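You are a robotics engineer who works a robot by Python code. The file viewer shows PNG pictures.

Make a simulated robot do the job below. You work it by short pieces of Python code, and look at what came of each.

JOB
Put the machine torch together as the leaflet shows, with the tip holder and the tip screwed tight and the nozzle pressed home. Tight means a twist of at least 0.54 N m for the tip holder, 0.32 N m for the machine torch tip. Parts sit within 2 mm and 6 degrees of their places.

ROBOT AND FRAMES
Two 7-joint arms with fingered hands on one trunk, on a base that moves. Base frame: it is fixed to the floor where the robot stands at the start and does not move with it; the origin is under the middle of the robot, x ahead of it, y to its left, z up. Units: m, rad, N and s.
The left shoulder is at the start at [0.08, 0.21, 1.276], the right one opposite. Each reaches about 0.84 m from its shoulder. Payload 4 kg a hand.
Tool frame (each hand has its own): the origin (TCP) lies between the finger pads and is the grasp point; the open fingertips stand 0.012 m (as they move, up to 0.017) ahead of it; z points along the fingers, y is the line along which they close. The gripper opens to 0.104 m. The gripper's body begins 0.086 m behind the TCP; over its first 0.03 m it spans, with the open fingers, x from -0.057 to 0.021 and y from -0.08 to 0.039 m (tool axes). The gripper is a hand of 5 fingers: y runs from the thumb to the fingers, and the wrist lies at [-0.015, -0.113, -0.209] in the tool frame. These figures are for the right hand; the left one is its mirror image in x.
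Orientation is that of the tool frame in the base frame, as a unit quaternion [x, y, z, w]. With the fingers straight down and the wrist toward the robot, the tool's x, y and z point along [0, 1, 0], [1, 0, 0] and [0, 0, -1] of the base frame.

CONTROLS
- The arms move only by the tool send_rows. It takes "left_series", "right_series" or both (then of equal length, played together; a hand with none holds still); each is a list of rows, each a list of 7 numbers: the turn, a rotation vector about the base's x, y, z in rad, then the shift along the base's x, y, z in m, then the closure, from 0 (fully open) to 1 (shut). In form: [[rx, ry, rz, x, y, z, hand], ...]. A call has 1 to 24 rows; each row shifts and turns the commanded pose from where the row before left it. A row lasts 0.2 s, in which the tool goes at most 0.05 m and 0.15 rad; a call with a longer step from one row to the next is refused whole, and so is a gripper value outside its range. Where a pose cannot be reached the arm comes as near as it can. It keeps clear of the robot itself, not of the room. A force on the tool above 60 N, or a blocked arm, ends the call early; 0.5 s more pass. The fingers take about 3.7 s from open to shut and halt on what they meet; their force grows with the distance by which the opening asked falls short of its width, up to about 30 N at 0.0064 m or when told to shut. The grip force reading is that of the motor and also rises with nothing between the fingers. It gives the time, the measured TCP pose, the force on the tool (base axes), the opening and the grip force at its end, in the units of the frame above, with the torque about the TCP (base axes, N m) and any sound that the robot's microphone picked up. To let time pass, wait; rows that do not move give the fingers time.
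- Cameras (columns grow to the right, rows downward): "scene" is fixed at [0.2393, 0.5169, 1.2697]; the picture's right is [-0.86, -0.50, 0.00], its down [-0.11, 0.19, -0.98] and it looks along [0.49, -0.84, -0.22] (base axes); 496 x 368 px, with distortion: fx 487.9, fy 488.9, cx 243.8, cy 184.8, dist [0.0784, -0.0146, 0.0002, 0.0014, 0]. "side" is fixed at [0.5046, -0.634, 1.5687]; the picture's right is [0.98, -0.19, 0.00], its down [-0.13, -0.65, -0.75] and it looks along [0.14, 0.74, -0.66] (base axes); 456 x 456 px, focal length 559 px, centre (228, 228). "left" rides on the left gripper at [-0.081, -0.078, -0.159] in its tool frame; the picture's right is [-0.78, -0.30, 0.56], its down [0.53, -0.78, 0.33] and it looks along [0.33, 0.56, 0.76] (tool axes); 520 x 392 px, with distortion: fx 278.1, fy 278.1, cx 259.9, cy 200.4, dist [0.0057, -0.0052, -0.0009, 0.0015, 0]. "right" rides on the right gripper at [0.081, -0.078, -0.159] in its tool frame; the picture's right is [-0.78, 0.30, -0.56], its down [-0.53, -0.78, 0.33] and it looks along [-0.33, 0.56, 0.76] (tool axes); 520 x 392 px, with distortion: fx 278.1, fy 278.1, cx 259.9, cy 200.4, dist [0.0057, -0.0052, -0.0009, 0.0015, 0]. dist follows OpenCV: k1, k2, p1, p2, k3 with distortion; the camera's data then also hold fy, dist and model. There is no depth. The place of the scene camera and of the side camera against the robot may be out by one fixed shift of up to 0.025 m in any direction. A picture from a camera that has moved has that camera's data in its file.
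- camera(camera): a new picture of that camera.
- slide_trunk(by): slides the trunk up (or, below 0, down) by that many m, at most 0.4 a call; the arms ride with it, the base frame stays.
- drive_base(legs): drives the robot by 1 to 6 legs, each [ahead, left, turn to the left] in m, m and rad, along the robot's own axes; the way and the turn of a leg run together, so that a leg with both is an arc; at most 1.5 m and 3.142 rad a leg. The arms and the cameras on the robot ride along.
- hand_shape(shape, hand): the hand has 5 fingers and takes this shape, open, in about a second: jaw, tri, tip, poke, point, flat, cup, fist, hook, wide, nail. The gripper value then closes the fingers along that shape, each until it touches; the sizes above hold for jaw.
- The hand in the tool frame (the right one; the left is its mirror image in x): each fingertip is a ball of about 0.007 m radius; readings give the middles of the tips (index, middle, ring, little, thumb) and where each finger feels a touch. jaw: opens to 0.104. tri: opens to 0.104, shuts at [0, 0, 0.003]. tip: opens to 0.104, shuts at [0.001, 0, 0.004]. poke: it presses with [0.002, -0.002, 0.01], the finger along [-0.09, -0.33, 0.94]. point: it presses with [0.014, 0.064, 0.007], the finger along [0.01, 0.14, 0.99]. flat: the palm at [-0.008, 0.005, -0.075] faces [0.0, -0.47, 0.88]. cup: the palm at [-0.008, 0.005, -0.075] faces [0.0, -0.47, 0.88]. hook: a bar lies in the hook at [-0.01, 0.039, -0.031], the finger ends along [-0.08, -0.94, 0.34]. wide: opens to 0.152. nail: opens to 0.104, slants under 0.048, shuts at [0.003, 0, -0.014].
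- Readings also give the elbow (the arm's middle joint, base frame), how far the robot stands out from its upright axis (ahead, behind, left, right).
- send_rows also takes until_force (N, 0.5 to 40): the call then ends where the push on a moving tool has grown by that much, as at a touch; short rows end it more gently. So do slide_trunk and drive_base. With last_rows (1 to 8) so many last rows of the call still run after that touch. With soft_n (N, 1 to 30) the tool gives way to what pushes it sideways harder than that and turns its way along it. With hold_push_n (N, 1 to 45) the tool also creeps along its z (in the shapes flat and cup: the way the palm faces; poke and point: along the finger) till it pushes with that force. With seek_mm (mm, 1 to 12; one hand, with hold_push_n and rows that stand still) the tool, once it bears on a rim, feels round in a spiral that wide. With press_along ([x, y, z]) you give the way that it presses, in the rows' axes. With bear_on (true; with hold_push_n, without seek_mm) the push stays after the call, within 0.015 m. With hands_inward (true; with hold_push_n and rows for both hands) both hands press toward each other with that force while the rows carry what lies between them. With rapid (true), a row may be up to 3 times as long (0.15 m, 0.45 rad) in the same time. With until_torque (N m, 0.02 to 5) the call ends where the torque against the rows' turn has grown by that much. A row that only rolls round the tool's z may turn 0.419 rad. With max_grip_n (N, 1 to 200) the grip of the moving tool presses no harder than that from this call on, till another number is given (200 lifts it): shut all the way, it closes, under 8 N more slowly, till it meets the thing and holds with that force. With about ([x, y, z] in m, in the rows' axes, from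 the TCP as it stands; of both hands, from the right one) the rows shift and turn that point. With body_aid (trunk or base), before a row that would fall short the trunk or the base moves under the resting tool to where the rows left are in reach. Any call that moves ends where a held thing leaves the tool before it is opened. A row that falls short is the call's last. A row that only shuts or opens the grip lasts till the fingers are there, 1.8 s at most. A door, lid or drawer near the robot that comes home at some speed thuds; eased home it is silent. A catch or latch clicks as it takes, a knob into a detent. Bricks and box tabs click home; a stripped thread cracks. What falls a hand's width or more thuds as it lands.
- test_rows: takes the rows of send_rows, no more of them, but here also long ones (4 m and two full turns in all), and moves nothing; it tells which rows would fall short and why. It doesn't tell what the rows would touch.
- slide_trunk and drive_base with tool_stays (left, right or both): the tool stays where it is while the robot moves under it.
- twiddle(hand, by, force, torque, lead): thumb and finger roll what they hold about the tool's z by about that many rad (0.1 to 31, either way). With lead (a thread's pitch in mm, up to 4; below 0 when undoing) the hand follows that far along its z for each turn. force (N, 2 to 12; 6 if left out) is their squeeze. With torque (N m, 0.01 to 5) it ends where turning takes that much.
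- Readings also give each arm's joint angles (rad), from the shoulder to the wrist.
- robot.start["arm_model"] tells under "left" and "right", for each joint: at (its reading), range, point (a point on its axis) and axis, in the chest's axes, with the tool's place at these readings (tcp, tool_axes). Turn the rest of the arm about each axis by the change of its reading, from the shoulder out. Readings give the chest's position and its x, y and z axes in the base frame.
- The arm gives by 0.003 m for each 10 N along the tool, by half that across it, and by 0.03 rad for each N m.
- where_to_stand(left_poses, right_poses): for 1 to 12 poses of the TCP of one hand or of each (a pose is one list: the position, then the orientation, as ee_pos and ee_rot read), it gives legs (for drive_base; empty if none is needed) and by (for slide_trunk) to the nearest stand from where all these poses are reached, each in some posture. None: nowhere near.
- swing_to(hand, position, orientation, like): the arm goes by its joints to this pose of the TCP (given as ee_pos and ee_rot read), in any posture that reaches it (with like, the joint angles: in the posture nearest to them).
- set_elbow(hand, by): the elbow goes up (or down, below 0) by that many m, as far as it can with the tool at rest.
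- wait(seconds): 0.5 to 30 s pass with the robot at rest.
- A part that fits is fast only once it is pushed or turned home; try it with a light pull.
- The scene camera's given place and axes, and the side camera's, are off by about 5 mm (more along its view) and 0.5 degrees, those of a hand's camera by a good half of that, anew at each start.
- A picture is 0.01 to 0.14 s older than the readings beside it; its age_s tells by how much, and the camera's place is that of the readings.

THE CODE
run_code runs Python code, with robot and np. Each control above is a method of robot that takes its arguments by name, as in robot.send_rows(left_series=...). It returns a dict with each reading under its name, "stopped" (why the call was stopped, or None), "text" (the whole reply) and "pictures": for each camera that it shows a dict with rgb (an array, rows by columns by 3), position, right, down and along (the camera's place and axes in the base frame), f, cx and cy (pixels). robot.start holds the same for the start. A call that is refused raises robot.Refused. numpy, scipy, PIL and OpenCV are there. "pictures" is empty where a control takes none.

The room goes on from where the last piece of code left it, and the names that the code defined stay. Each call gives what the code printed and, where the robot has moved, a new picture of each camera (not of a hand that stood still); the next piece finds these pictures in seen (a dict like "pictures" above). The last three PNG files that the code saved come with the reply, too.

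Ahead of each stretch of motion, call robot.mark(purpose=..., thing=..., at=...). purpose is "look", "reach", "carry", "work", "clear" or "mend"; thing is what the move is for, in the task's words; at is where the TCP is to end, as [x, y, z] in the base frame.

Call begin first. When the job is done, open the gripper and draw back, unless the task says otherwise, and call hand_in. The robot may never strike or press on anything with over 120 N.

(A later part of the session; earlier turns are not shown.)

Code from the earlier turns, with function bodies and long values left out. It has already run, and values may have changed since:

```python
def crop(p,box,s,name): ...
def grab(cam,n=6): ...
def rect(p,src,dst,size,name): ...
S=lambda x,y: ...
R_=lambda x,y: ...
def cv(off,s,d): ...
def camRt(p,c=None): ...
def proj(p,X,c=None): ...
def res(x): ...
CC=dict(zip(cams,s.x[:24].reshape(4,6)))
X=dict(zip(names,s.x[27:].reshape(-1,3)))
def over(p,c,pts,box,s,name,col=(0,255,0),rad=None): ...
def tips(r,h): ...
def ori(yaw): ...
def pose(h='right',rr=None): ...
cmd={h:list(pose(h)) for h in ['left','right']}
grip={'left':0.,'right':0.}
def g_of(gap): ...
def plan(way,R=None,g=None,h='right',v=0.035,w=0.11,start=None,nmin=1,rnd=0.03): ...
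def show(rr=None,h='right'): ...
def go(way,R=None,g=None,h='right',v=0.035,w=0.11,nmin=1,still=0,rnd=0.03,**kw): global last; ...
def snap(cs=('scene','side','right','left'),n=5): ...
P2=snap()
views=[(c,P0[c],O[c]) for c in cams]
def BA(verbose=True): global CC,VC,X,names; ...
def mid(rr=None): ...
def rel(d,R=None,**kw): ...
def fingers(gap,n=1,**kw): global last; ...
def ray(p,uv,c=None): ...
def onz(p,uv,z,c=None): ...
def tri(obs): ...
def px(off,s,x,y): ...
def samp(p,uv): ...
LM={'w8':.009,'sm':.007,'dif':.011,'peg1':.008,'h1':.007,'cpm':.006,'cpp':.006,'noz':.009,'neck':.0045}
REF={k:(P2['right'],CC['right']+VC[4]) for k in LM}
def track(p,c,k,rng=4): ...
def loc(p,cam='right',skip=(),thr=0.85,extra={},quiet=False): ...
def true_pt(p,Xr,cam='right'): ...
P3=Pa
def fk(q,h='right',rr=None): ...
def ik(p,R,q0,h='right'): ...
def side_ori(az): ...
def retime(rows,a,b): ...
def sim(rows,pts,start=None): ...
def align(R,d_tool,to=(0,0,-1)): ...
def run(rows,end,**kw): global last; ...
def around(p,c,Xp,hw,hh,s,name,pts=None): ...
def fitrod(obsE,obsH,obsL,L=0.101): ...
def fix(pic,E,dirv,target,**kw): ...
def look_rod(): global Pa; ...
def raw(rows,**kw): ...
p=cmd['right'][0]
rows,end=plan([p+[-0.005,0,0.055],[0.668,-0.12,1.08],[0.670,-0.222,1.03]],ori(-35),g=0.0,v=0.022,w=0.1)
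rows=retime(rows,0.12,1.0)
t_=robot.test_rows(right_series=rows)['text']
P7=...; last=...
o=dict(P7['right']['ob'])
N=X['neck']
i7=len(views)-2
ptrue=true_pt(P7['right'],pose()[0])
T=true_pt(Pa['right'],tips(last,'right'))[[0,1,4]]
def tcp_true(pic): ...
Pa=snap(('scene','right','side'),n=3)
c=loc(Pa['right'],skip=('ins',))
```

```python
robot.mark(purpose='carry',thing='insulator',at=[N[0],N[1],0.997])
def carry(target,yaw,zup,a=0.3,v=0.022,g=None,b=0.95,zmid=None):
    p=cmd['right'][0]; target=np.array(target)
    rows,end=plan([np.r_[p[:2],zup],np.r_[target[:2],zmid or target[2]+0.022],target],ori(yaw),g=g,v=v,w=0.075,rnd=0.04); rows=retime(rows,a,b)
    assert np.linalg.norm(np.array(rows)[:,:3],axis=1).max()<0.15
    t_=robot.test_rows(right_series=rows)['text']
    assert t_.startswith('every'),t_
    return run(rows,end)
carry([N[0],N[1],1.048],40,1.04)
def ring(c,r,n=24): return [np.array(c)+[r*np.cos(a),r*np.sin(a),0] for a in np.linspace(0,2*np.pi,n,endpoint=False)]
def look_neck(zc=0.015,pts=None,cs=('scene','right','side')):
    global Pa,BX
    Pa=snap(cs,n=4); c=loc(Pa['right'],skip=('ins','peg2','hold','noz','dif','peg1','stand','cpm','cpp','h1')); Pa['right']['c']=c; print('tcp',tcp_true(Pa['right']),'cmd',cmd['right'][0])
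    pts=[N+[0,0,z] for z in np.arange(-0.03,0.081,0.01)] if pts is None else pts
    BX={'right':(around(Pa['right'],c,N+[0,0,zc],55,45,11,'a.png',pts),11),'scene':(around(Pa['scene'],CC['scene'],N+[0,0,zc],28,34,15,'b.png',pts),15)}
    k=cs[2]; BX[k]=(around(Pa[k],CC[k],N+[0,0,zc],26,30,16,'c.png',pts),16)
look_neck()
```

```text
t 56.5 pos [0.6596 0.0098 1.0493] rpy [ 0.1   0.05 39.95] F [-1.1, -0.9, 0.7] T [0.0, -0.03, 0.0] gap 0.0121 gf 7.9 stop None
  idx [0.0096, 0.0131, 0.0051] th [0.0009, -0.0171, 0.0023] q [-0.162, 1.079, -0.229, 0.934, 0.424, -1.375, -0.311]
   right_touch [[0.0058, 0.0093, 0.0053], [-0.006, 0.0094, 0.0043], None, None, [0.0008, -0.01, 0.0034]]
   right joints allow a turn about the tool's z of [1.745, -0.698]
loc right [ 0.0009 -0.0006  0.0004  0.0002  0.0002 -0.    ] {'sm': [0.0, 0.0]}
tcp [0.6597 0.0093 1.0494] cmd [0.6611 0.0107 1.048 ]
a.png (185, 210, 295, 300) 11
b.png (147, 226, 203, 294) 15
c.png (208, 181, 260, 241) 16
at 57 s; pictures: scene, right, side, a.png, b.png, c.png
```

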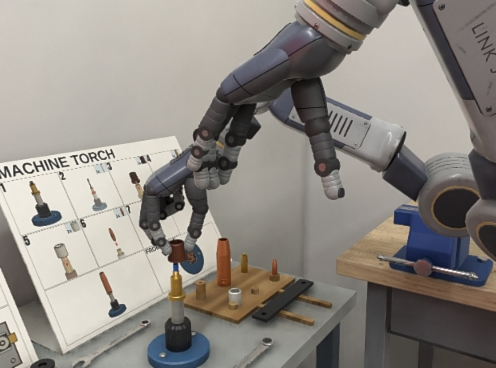

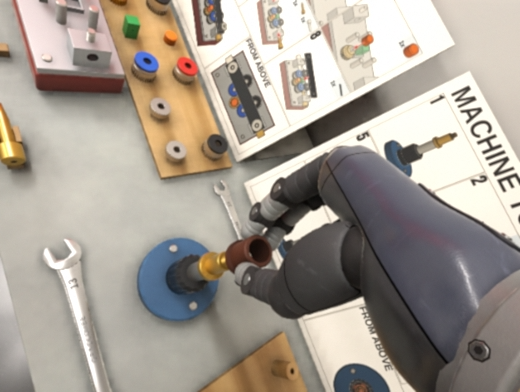

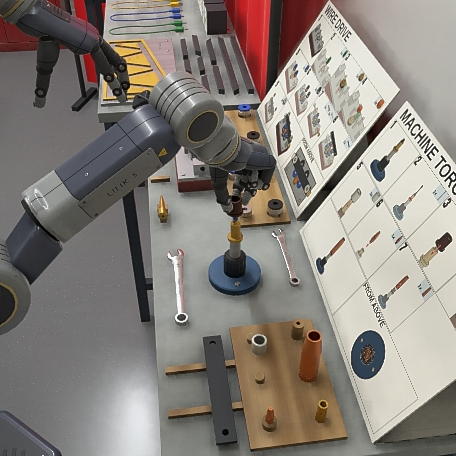

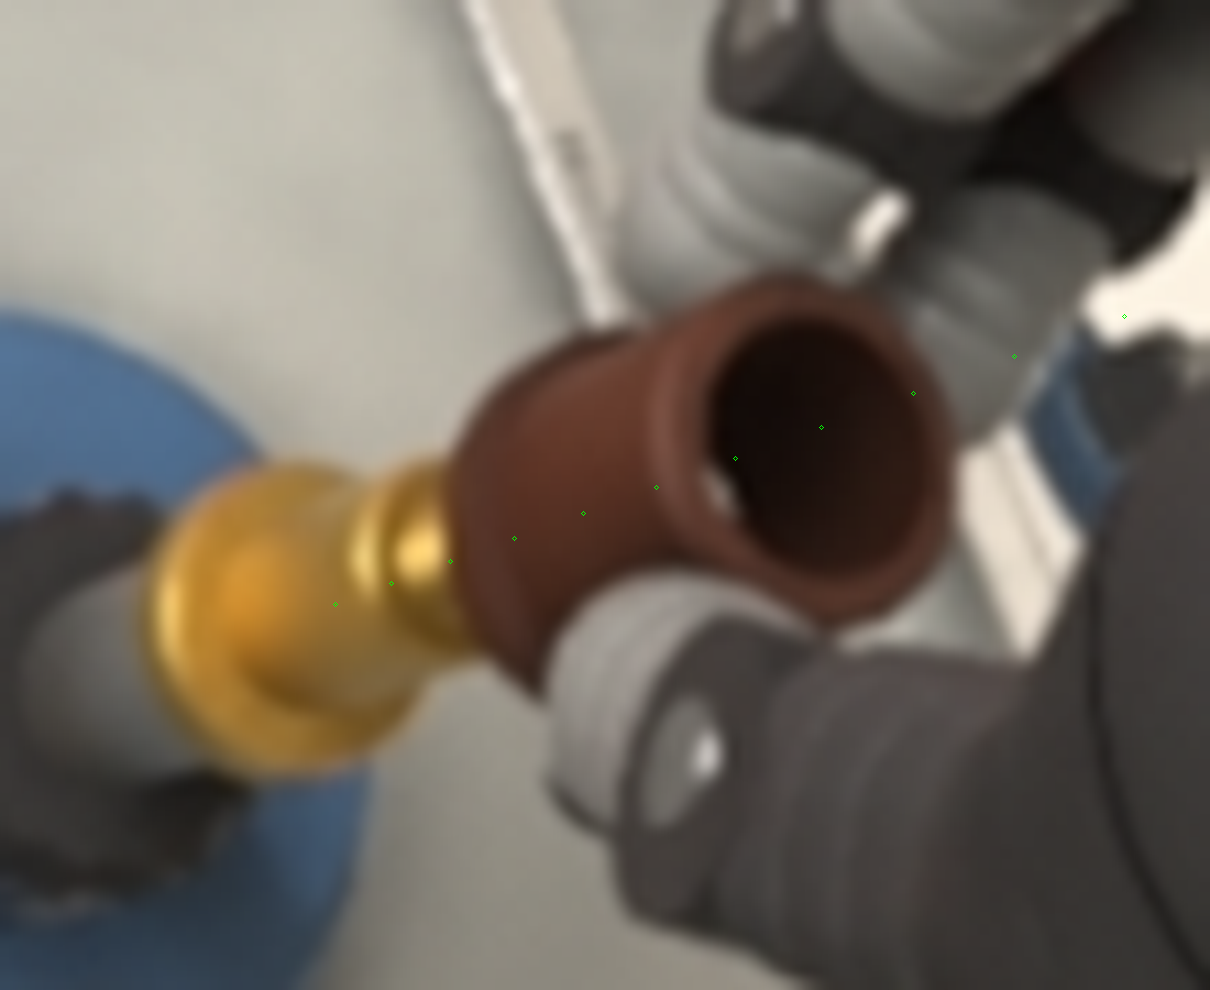

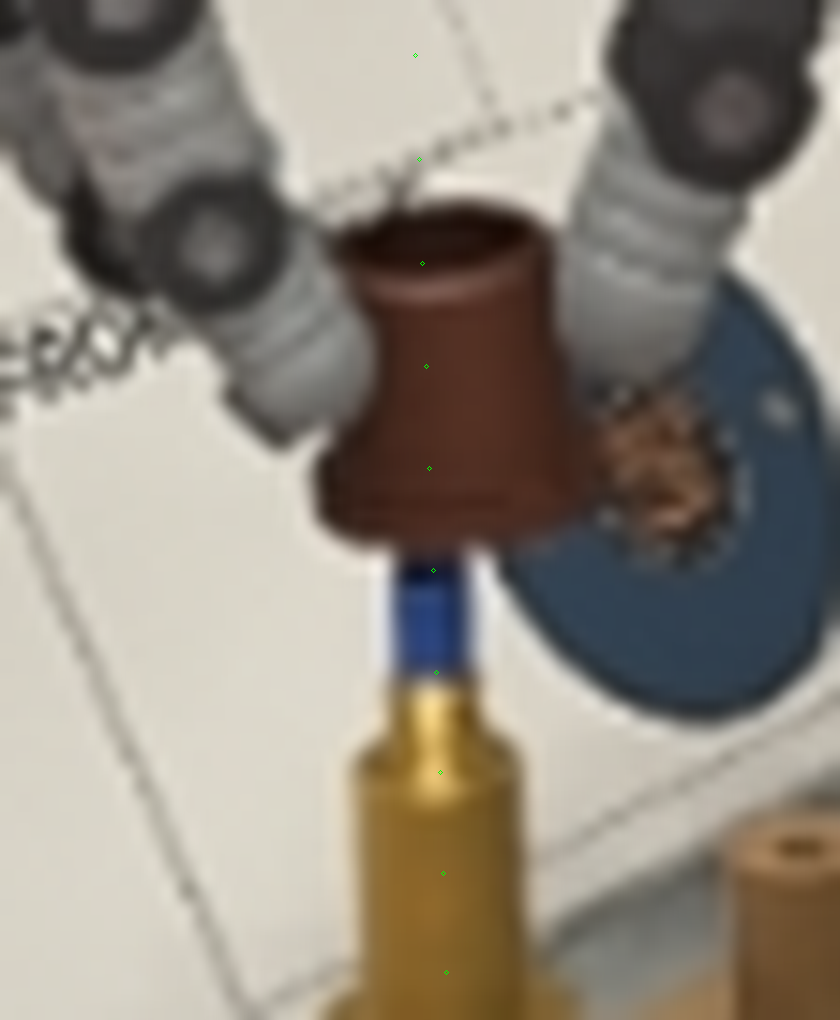

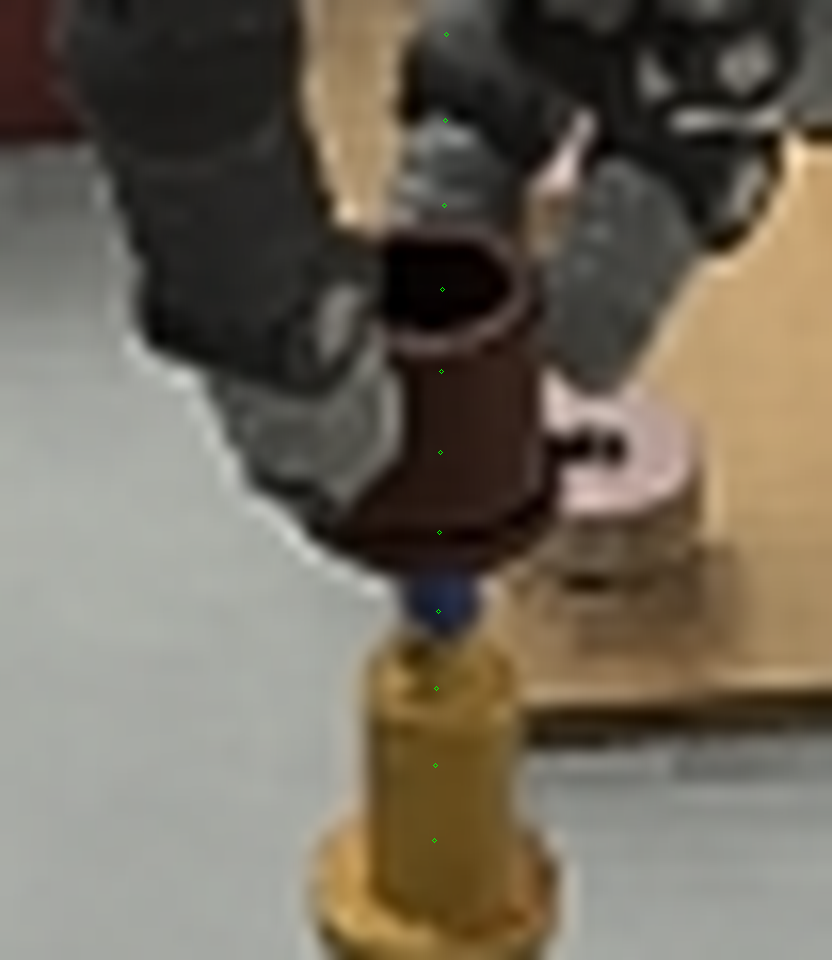

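```python
P8=Pa
rel([0.0012,0.0017,-0.023],v=0.009)
look_neck(0.0)
```

```text
t 57.7 pos [0.6619 0.0112 1.0244] rpy [ 0.1   0.05 39.95] F [0.7, -0.4, 0.7] T [0.02, 0.02, 0.0] gap 0.0121 gf 8.0 stop None
  idx [0.0096, 0.0131, 0.0051] th [0.0009, -0.0171, 0.0023] q [-0.166, 1.047, -0.23, 0.908, 0.421, -1.321, -0.326]
   right_touch [[0.0061, 0.0086, 0.0052], [-0.0058, 0.0096, 0.0041], None, None, [0.002, -0.011, 0.004]]
   right joints allow a turn about the tool's z of [1.745, -0.698]
loc right [ 0.0054  0.0004  0.0003 -0.0001  0.001  -0.0002] {'sm': [-0.0, 0.1]}
tcp [0.661  0.0094 1.024 ] cmd [0.6623 0.0124 1.025 ]
a.png (189, 210, 299, 300) 11
b.png (147, 236, 203, 304) 15
c.png (208, 188, 260, 248) 16
at 58 s; pictures: scene, right, side, a.png, b.png, c.png
```

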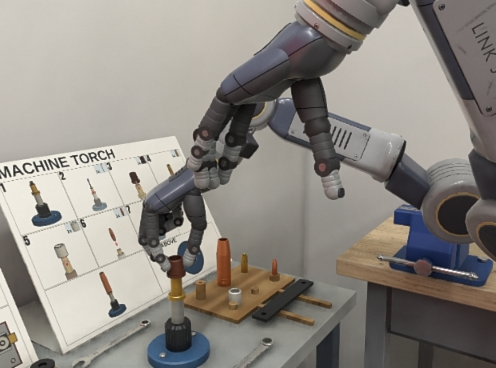

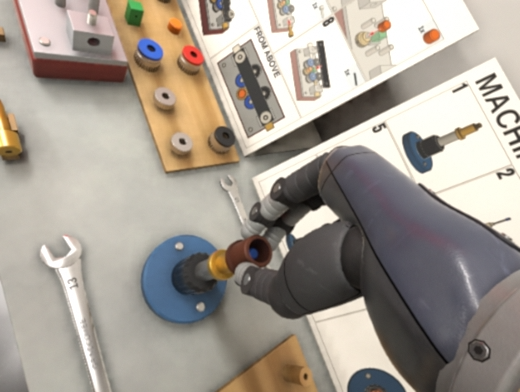

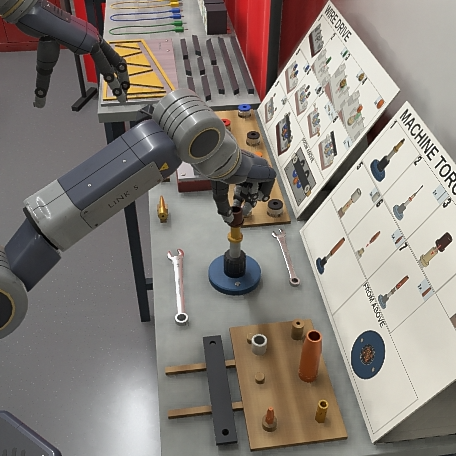

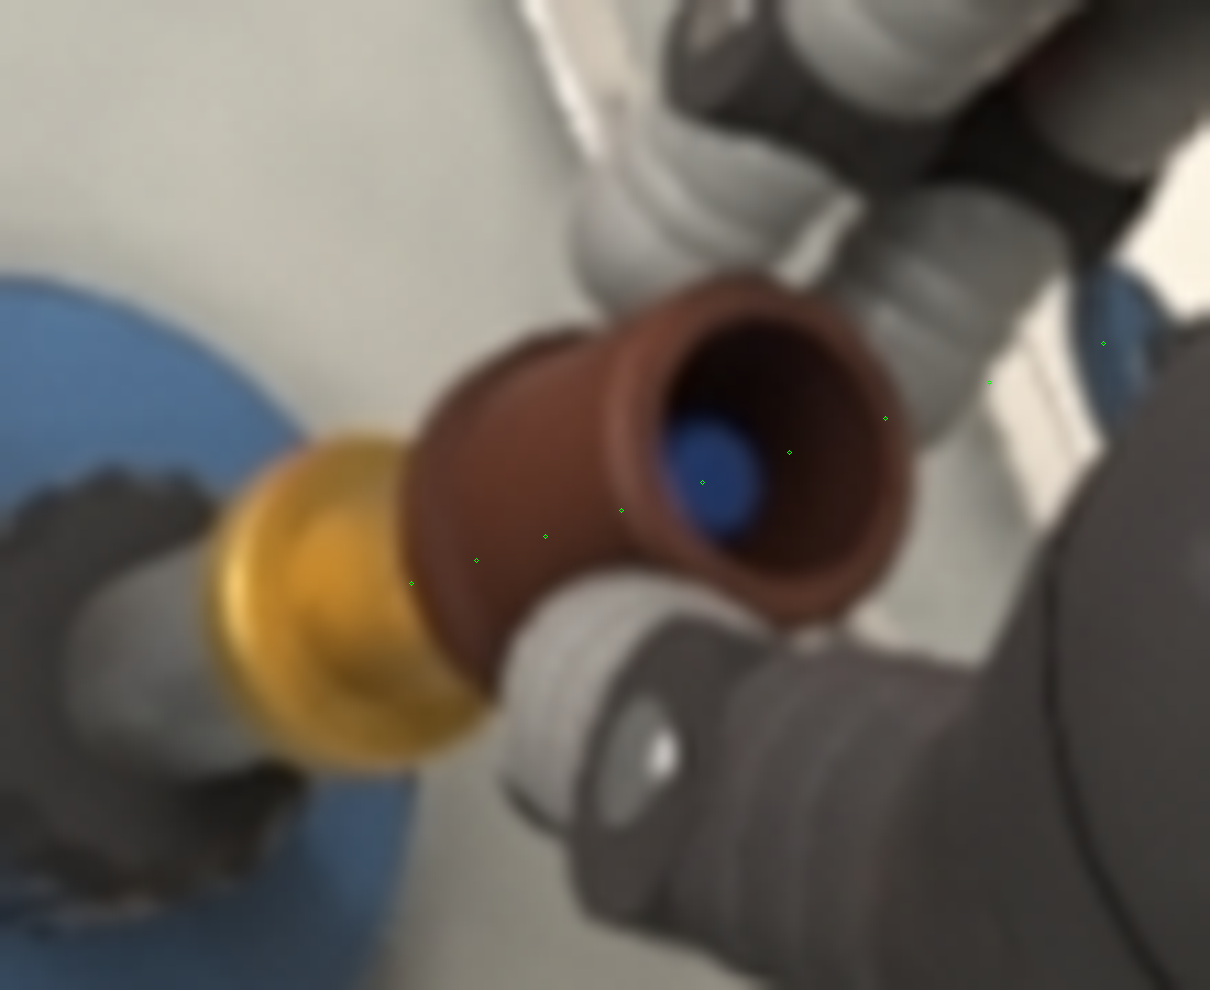

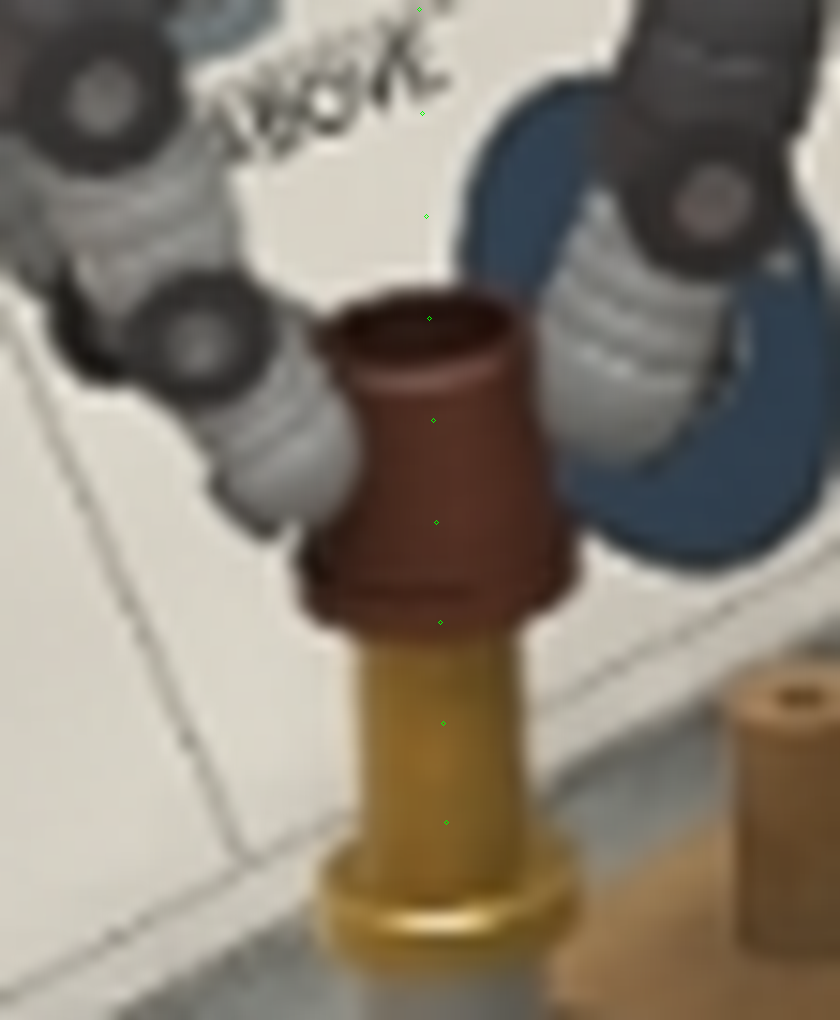

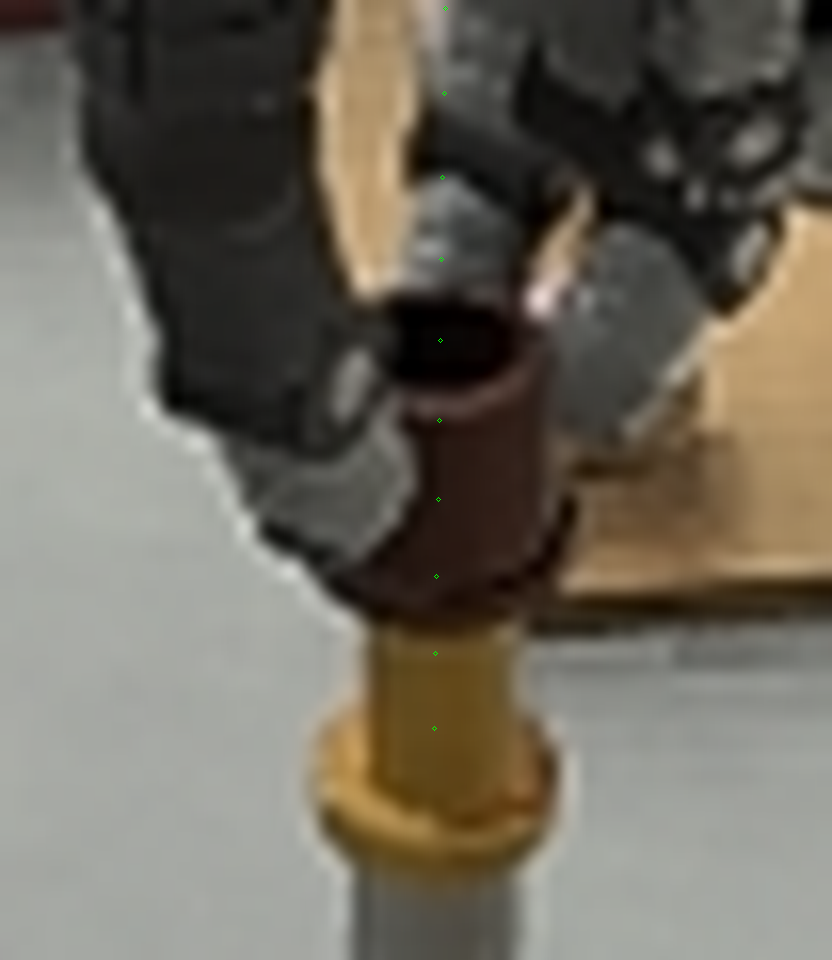

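```python
robot.mark(purpose='work',thing='insulator',at=[N[0],N[1],0.996])
raw([[0,0,0,0,0,-0.002]]*3+[[0,0,0,0,0,-0.004]]*5+[[0,0,0,0,0,-0.0015]]*4,until_force=4)
look_neck(-0.015)
```

```text
t 60.8 pos [0.6604 0.0115 0.9971] rpy [ 0.1   0.05 39.95] F [0.9, -0.5, 0.4] T [0.01, 0.03, 0.04] gap 0.0123 gf 8.2 stop stopped in row 12 (right hand): the force on the tool changed by as much as was asked; the commanded pose now lies on the row's line, as far along as the tool got
  idx [0.0088, 0.0132, 0.0034] th [0.0, -0.0164, 0.0034] q [-0.168, 1.002, -0.23, 0.89, 0.417, -1.26, -0.344]
   right_touch [[0.0058, 0.0089, 0.0045], [-0.0068, 0.0082, 0.0041], None, None, [0.0015, -0.0112, 0.0028]]
   right joints allow a turn about the tool's z of [1.571, -0.698]
   stopped in row 12 (right hand) the force on the tool changed by as much as was asked; the commanded pose now lies on the row's line, as far along as the tool got
loc right [ 0.0015 -0.0005  0.0004  0.0002  0.0005 -0.0001] {'sm': [0.0, 0.0]}
tcp [0.6603 0.0107 0.9972] cmd [0.6604 0.0115 0.9971]
a.png (200, 207, 310, 297) 11
b.png (147, 246, 203, 314) 15
c.png (208, 195, 260, 255) 16
at 61 s; pictures: scene, right, side, a.png, b.png, c.png
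```

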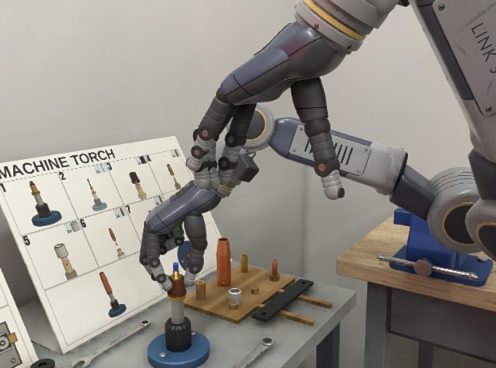

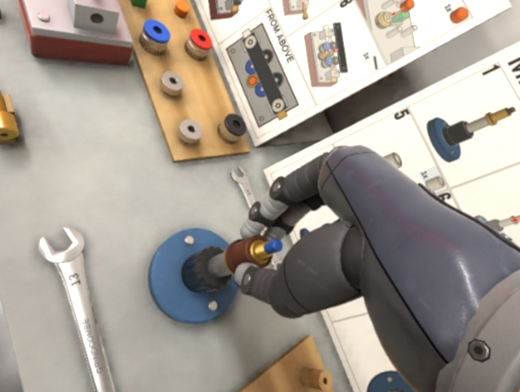

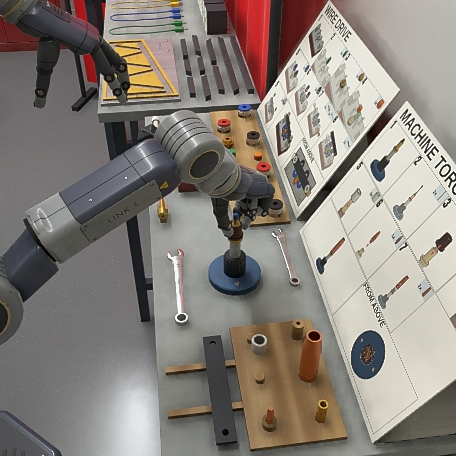

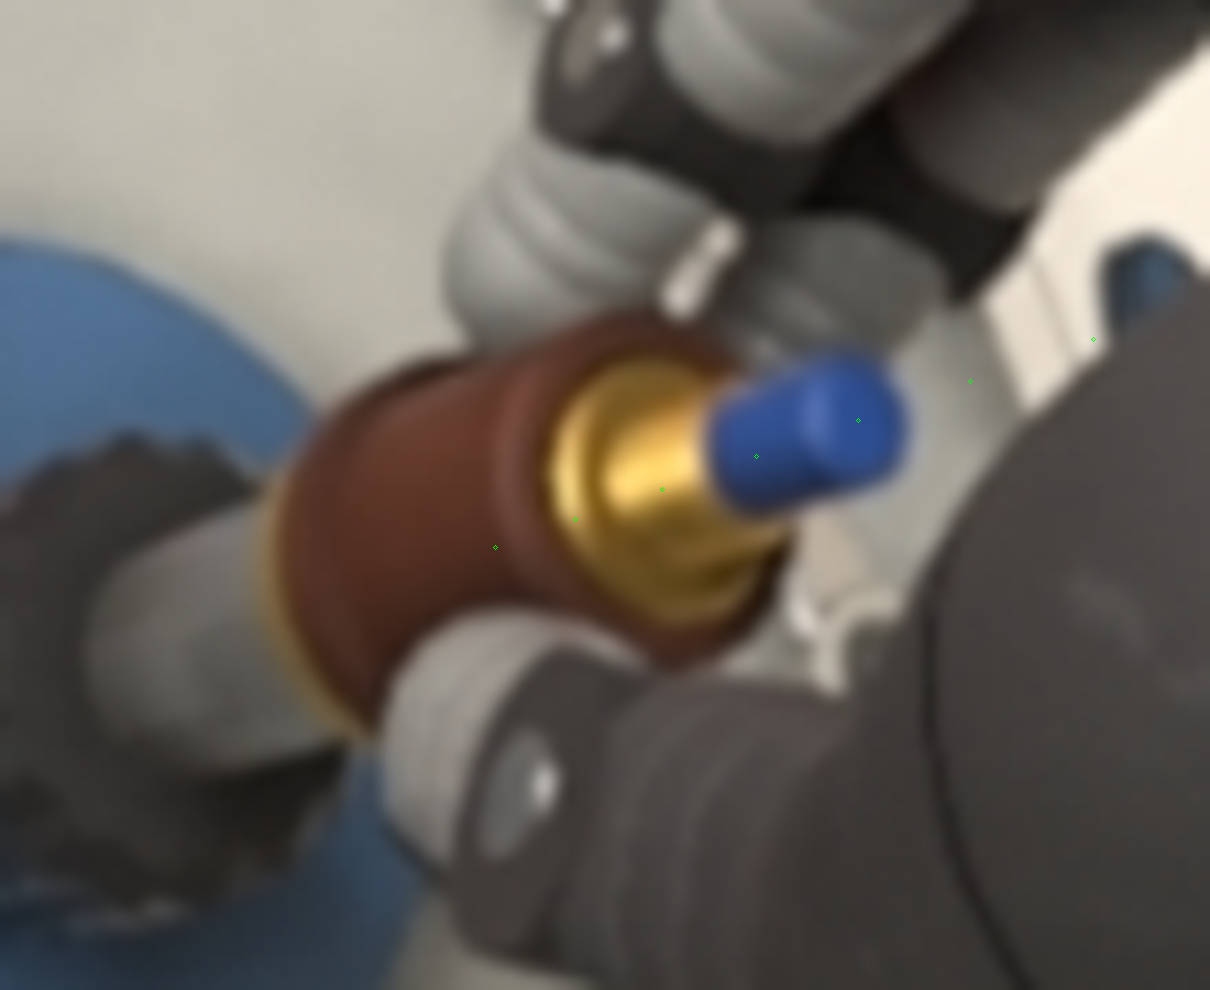

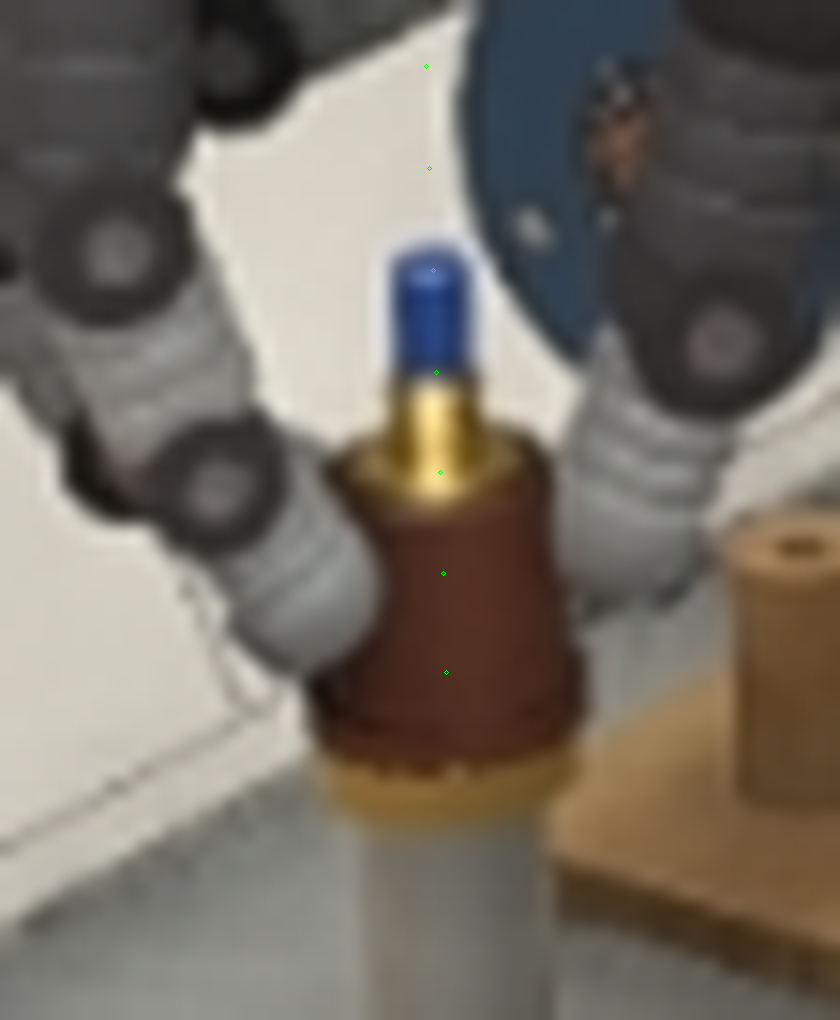

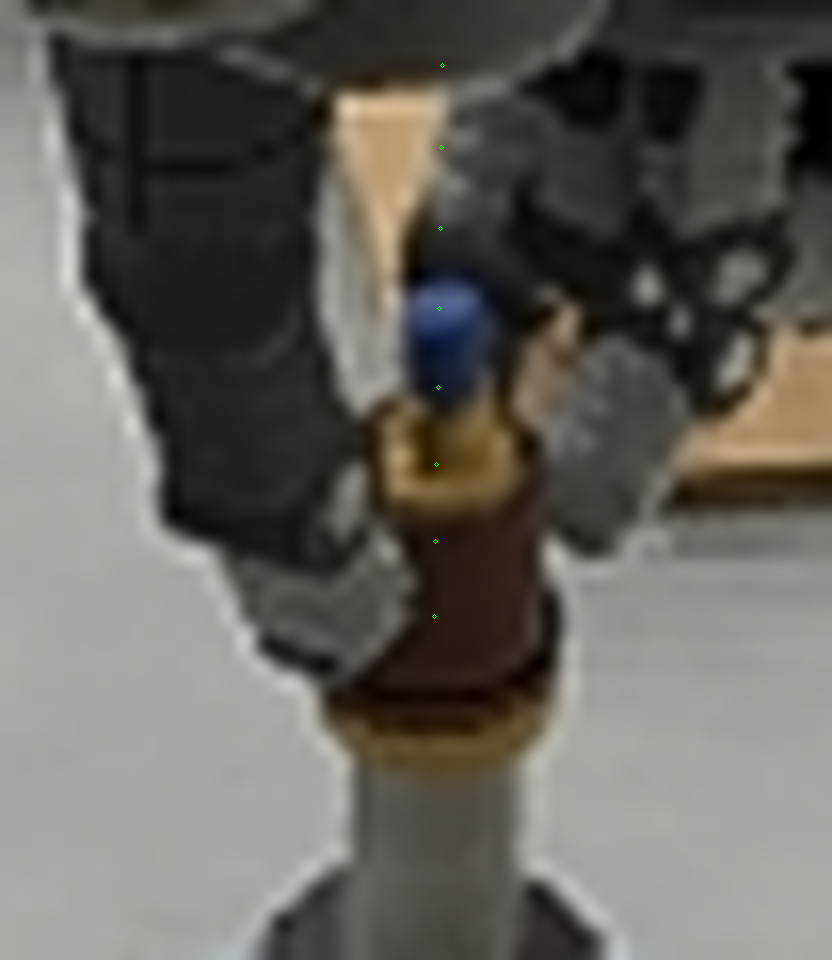

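```python
robot.mark(purpose='clear',thing='insulator',at=[N[0],N[1],1.05])
fingers(0.032)
robot.mark(purpose='reach',thing='tip holder',at=[0.72,-0.277,0.921])
carry([0.7185,-0.277,0.95],10,1.075,a=0.15,b=0.8,v=0.03,zmid=1.045)
def look_at(Xp,skip=(),s3='side'):
    global Pa,c
    Pa=snap(('scene','right','side'),n=4); c=loc(Pa['right'],skip=skip); Pa['right']['c']=c; print('tcp',tcp_true(Pa['right']),'cmd',cmd['right'][0],last['right_fingertips'])
    around(Pa['right'],c,Xp,50,45,11,'a.png',[Xp]); around(Pa['scene'],CC['scene'],Xp,32,32,14,'b.png',[Xp])
LM.pop('ins')
look_at(X['hold'])
around(Pa['scene'],CC['scene'],N,32,40,14,'c.png')
```

```text
t 62.3 pos [0.6617 0.0113 0.9959] rpy [ 0.1   0.05 39.95] F [-1.2, 0.8, 0.1] T [0.02, 0.0, -0.02] gap 0.0299 gf 0.1 stop None
  idx [0.0093, 0.0235, 0.0047] th [-0.0003, -0.0238, 0.0023] q [-0.166, 0.997, -0.23, 0.895, 0.417, -1.262, -0.344]
   left_mean force [-0.09, 0.03, -0.03]
   right_mean force [0.7, -0.06, 0.41]
   right joints allow a turn about the tool's z of [1.571, -0.698]
t 67.4 pos [ 0.72   -0.2781  0.9511] rpy [-0.21  0.43 10.23] F [0.1, -0.4, -0.4] T [0.0, -0.02, -0.01] gap 0.0299 gf 0.0 stop None
  idx [0.0093, 0.0235, 0.0047] th [-0.0003, -0.0238, 0.0023] q [0.225, 1.014, -0.103, 0.693, 0.309, -1.1, -0.379]
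   right joints allow a turn about the tool's z of [1.396, -0.524]
loc right [ 0.0003  0.0036 -0.0007 -0.0005  0.0003 -0.0011] {'cpp': [0.0, 0.1], 'noz': [0.0, 0.1], 'stand': [-0.1, -0.3], 'hold': [-0.0, 0.0]}
tcp [ 0.7186 -0.2772  0.9511] cmd [ 0.7185 -0.277   0.95  ] [[0.0093, 0.0235, 0.0047], [-0.0086, 0.0244, 0.003], [-0.0247, -0.0079, -0.0551], [-0.0376, -0.0088, -0.0618], [-0.0003, -0.0238, 0.0023]]
a.png (187, 211, 287, 301) 11
b.png (211, 221, 275, 285) 14
c.png (143, 230, 207, 310) 14
at 67 s; pictures: scene, right, side, a.png, b.png, c.png
```

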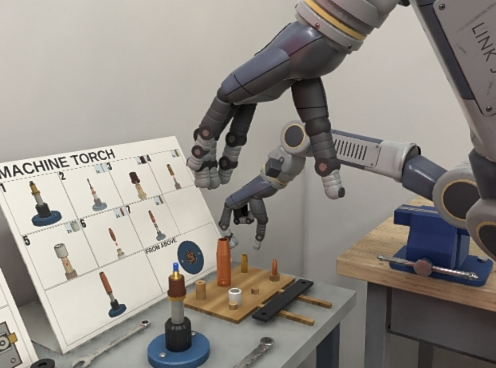

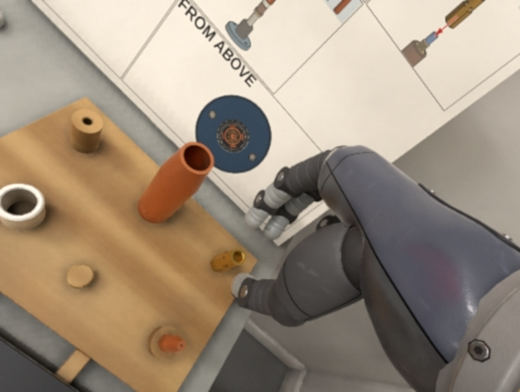

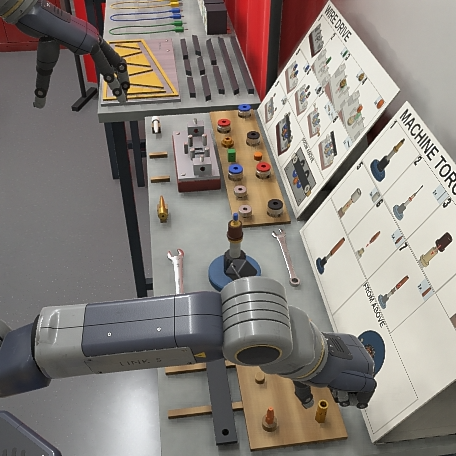

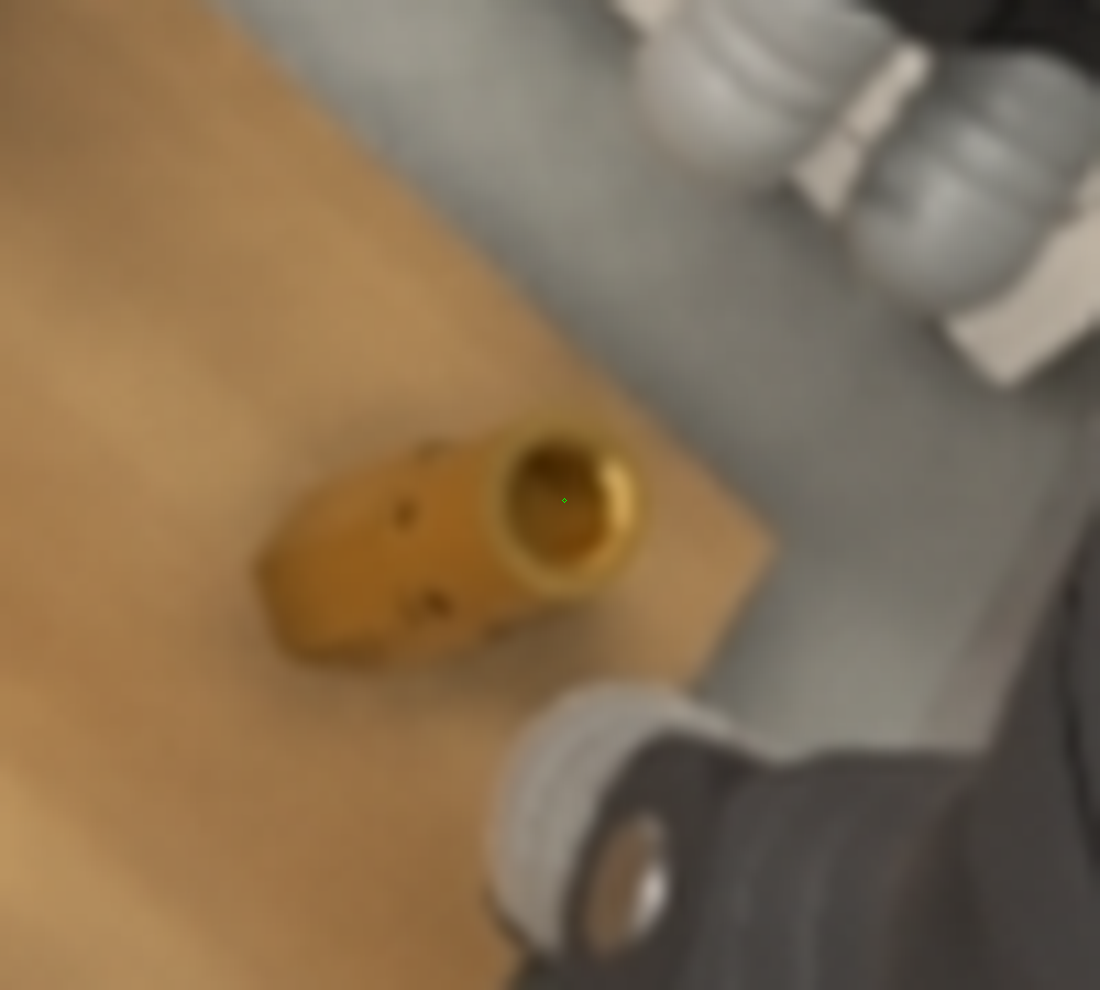

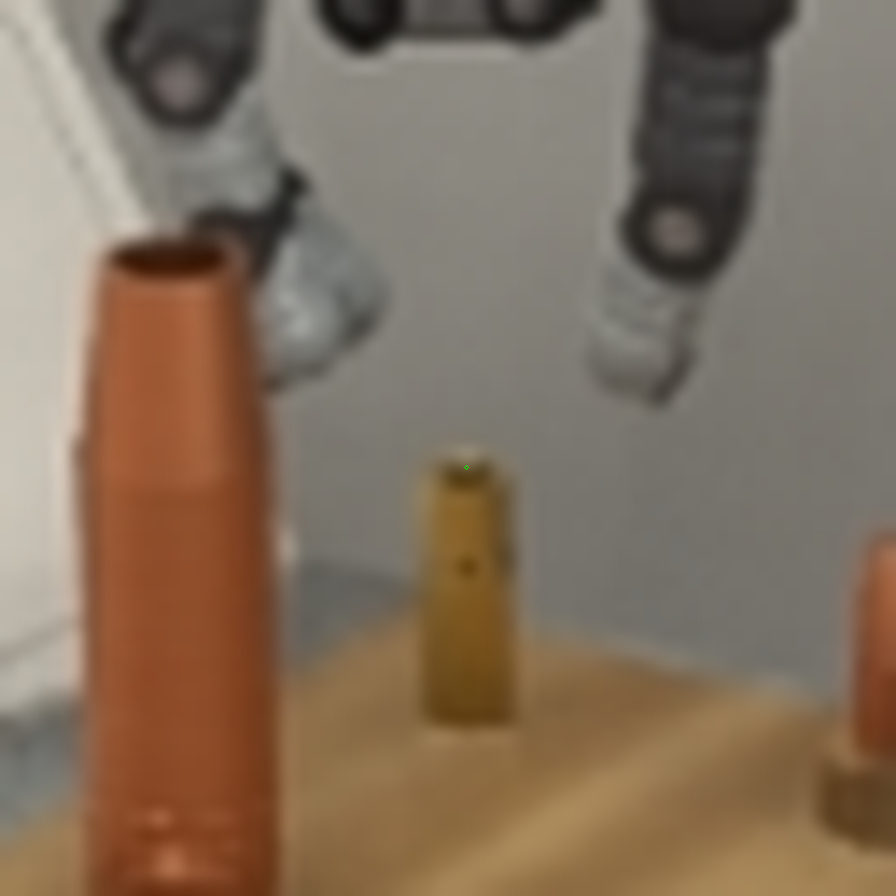

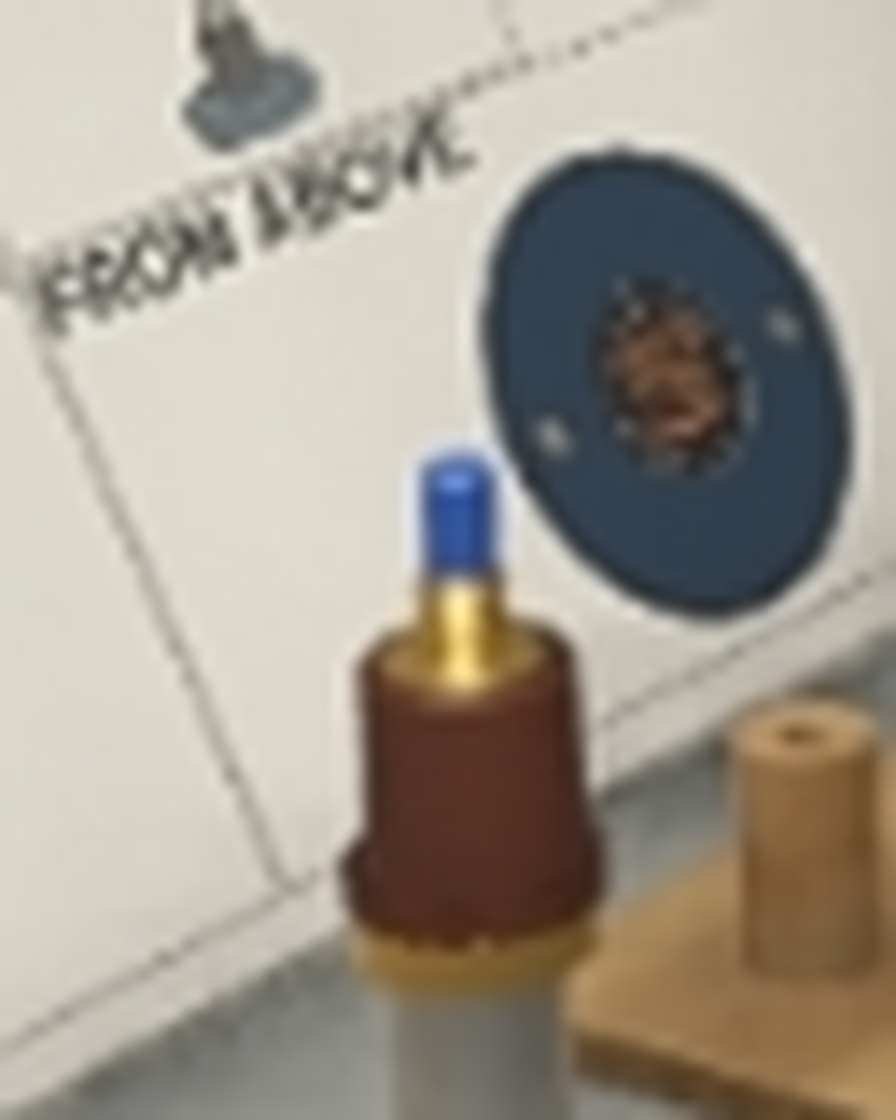

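```python
P9=Pa
LM['tip']=.004; REF['tip']=(P7['right'],CC['right']+VC[i7])
rel([0.0002,0.0003,-0.029],v=0.011,g=g_of(0.022))
look_at(X['hold'],skip=('tip',))
```

```text
t 68.6 pos [ 0.7198 -0.2777  0.9196] rpy [-0.21  0.43 10.23] F [-0.2, 0.3, -1.2] T [0.01, 0.0, 0.0] gap 0.0238 gf 0.0 stop None
  idx [0.0098, 0.0182, 0.004] th [-0.0002, -0.0182, 0.0017] q [0.22, 0.99, -0.099, 0.637, 0.314, -1.021, -0.4]
   right joints allow a turn about the tool's z of [1.222, -0.524]
loc right [-0.0007  0.0011  0.0014  0.0004  0.0012 -0.0012] {'cpp': [0.0, 0.1], 'noz': [0.1, 0.4], 'stand': [-0.2, -0.6], 'hold': [0.1, -0.1]}
tcp [ 0.7185 -0.2783  0.9203] cmd [ 0.7187 -0.2767  0.921 ] [[0.0098, 0.0182, 0.004], [-0.0088, 0.0187, 0.0039], [-0.0247, -0.0079, -0.0551], [-0.0363, -0.0077, -0.0625], [-0.0002, -0.0182, 0.0017]]
a.png (211, 204, 311, 294) 11
b.png (211, 221, 275, 285) 14
at 69 s; pictures: scene, right, side, a.png, b.png
```

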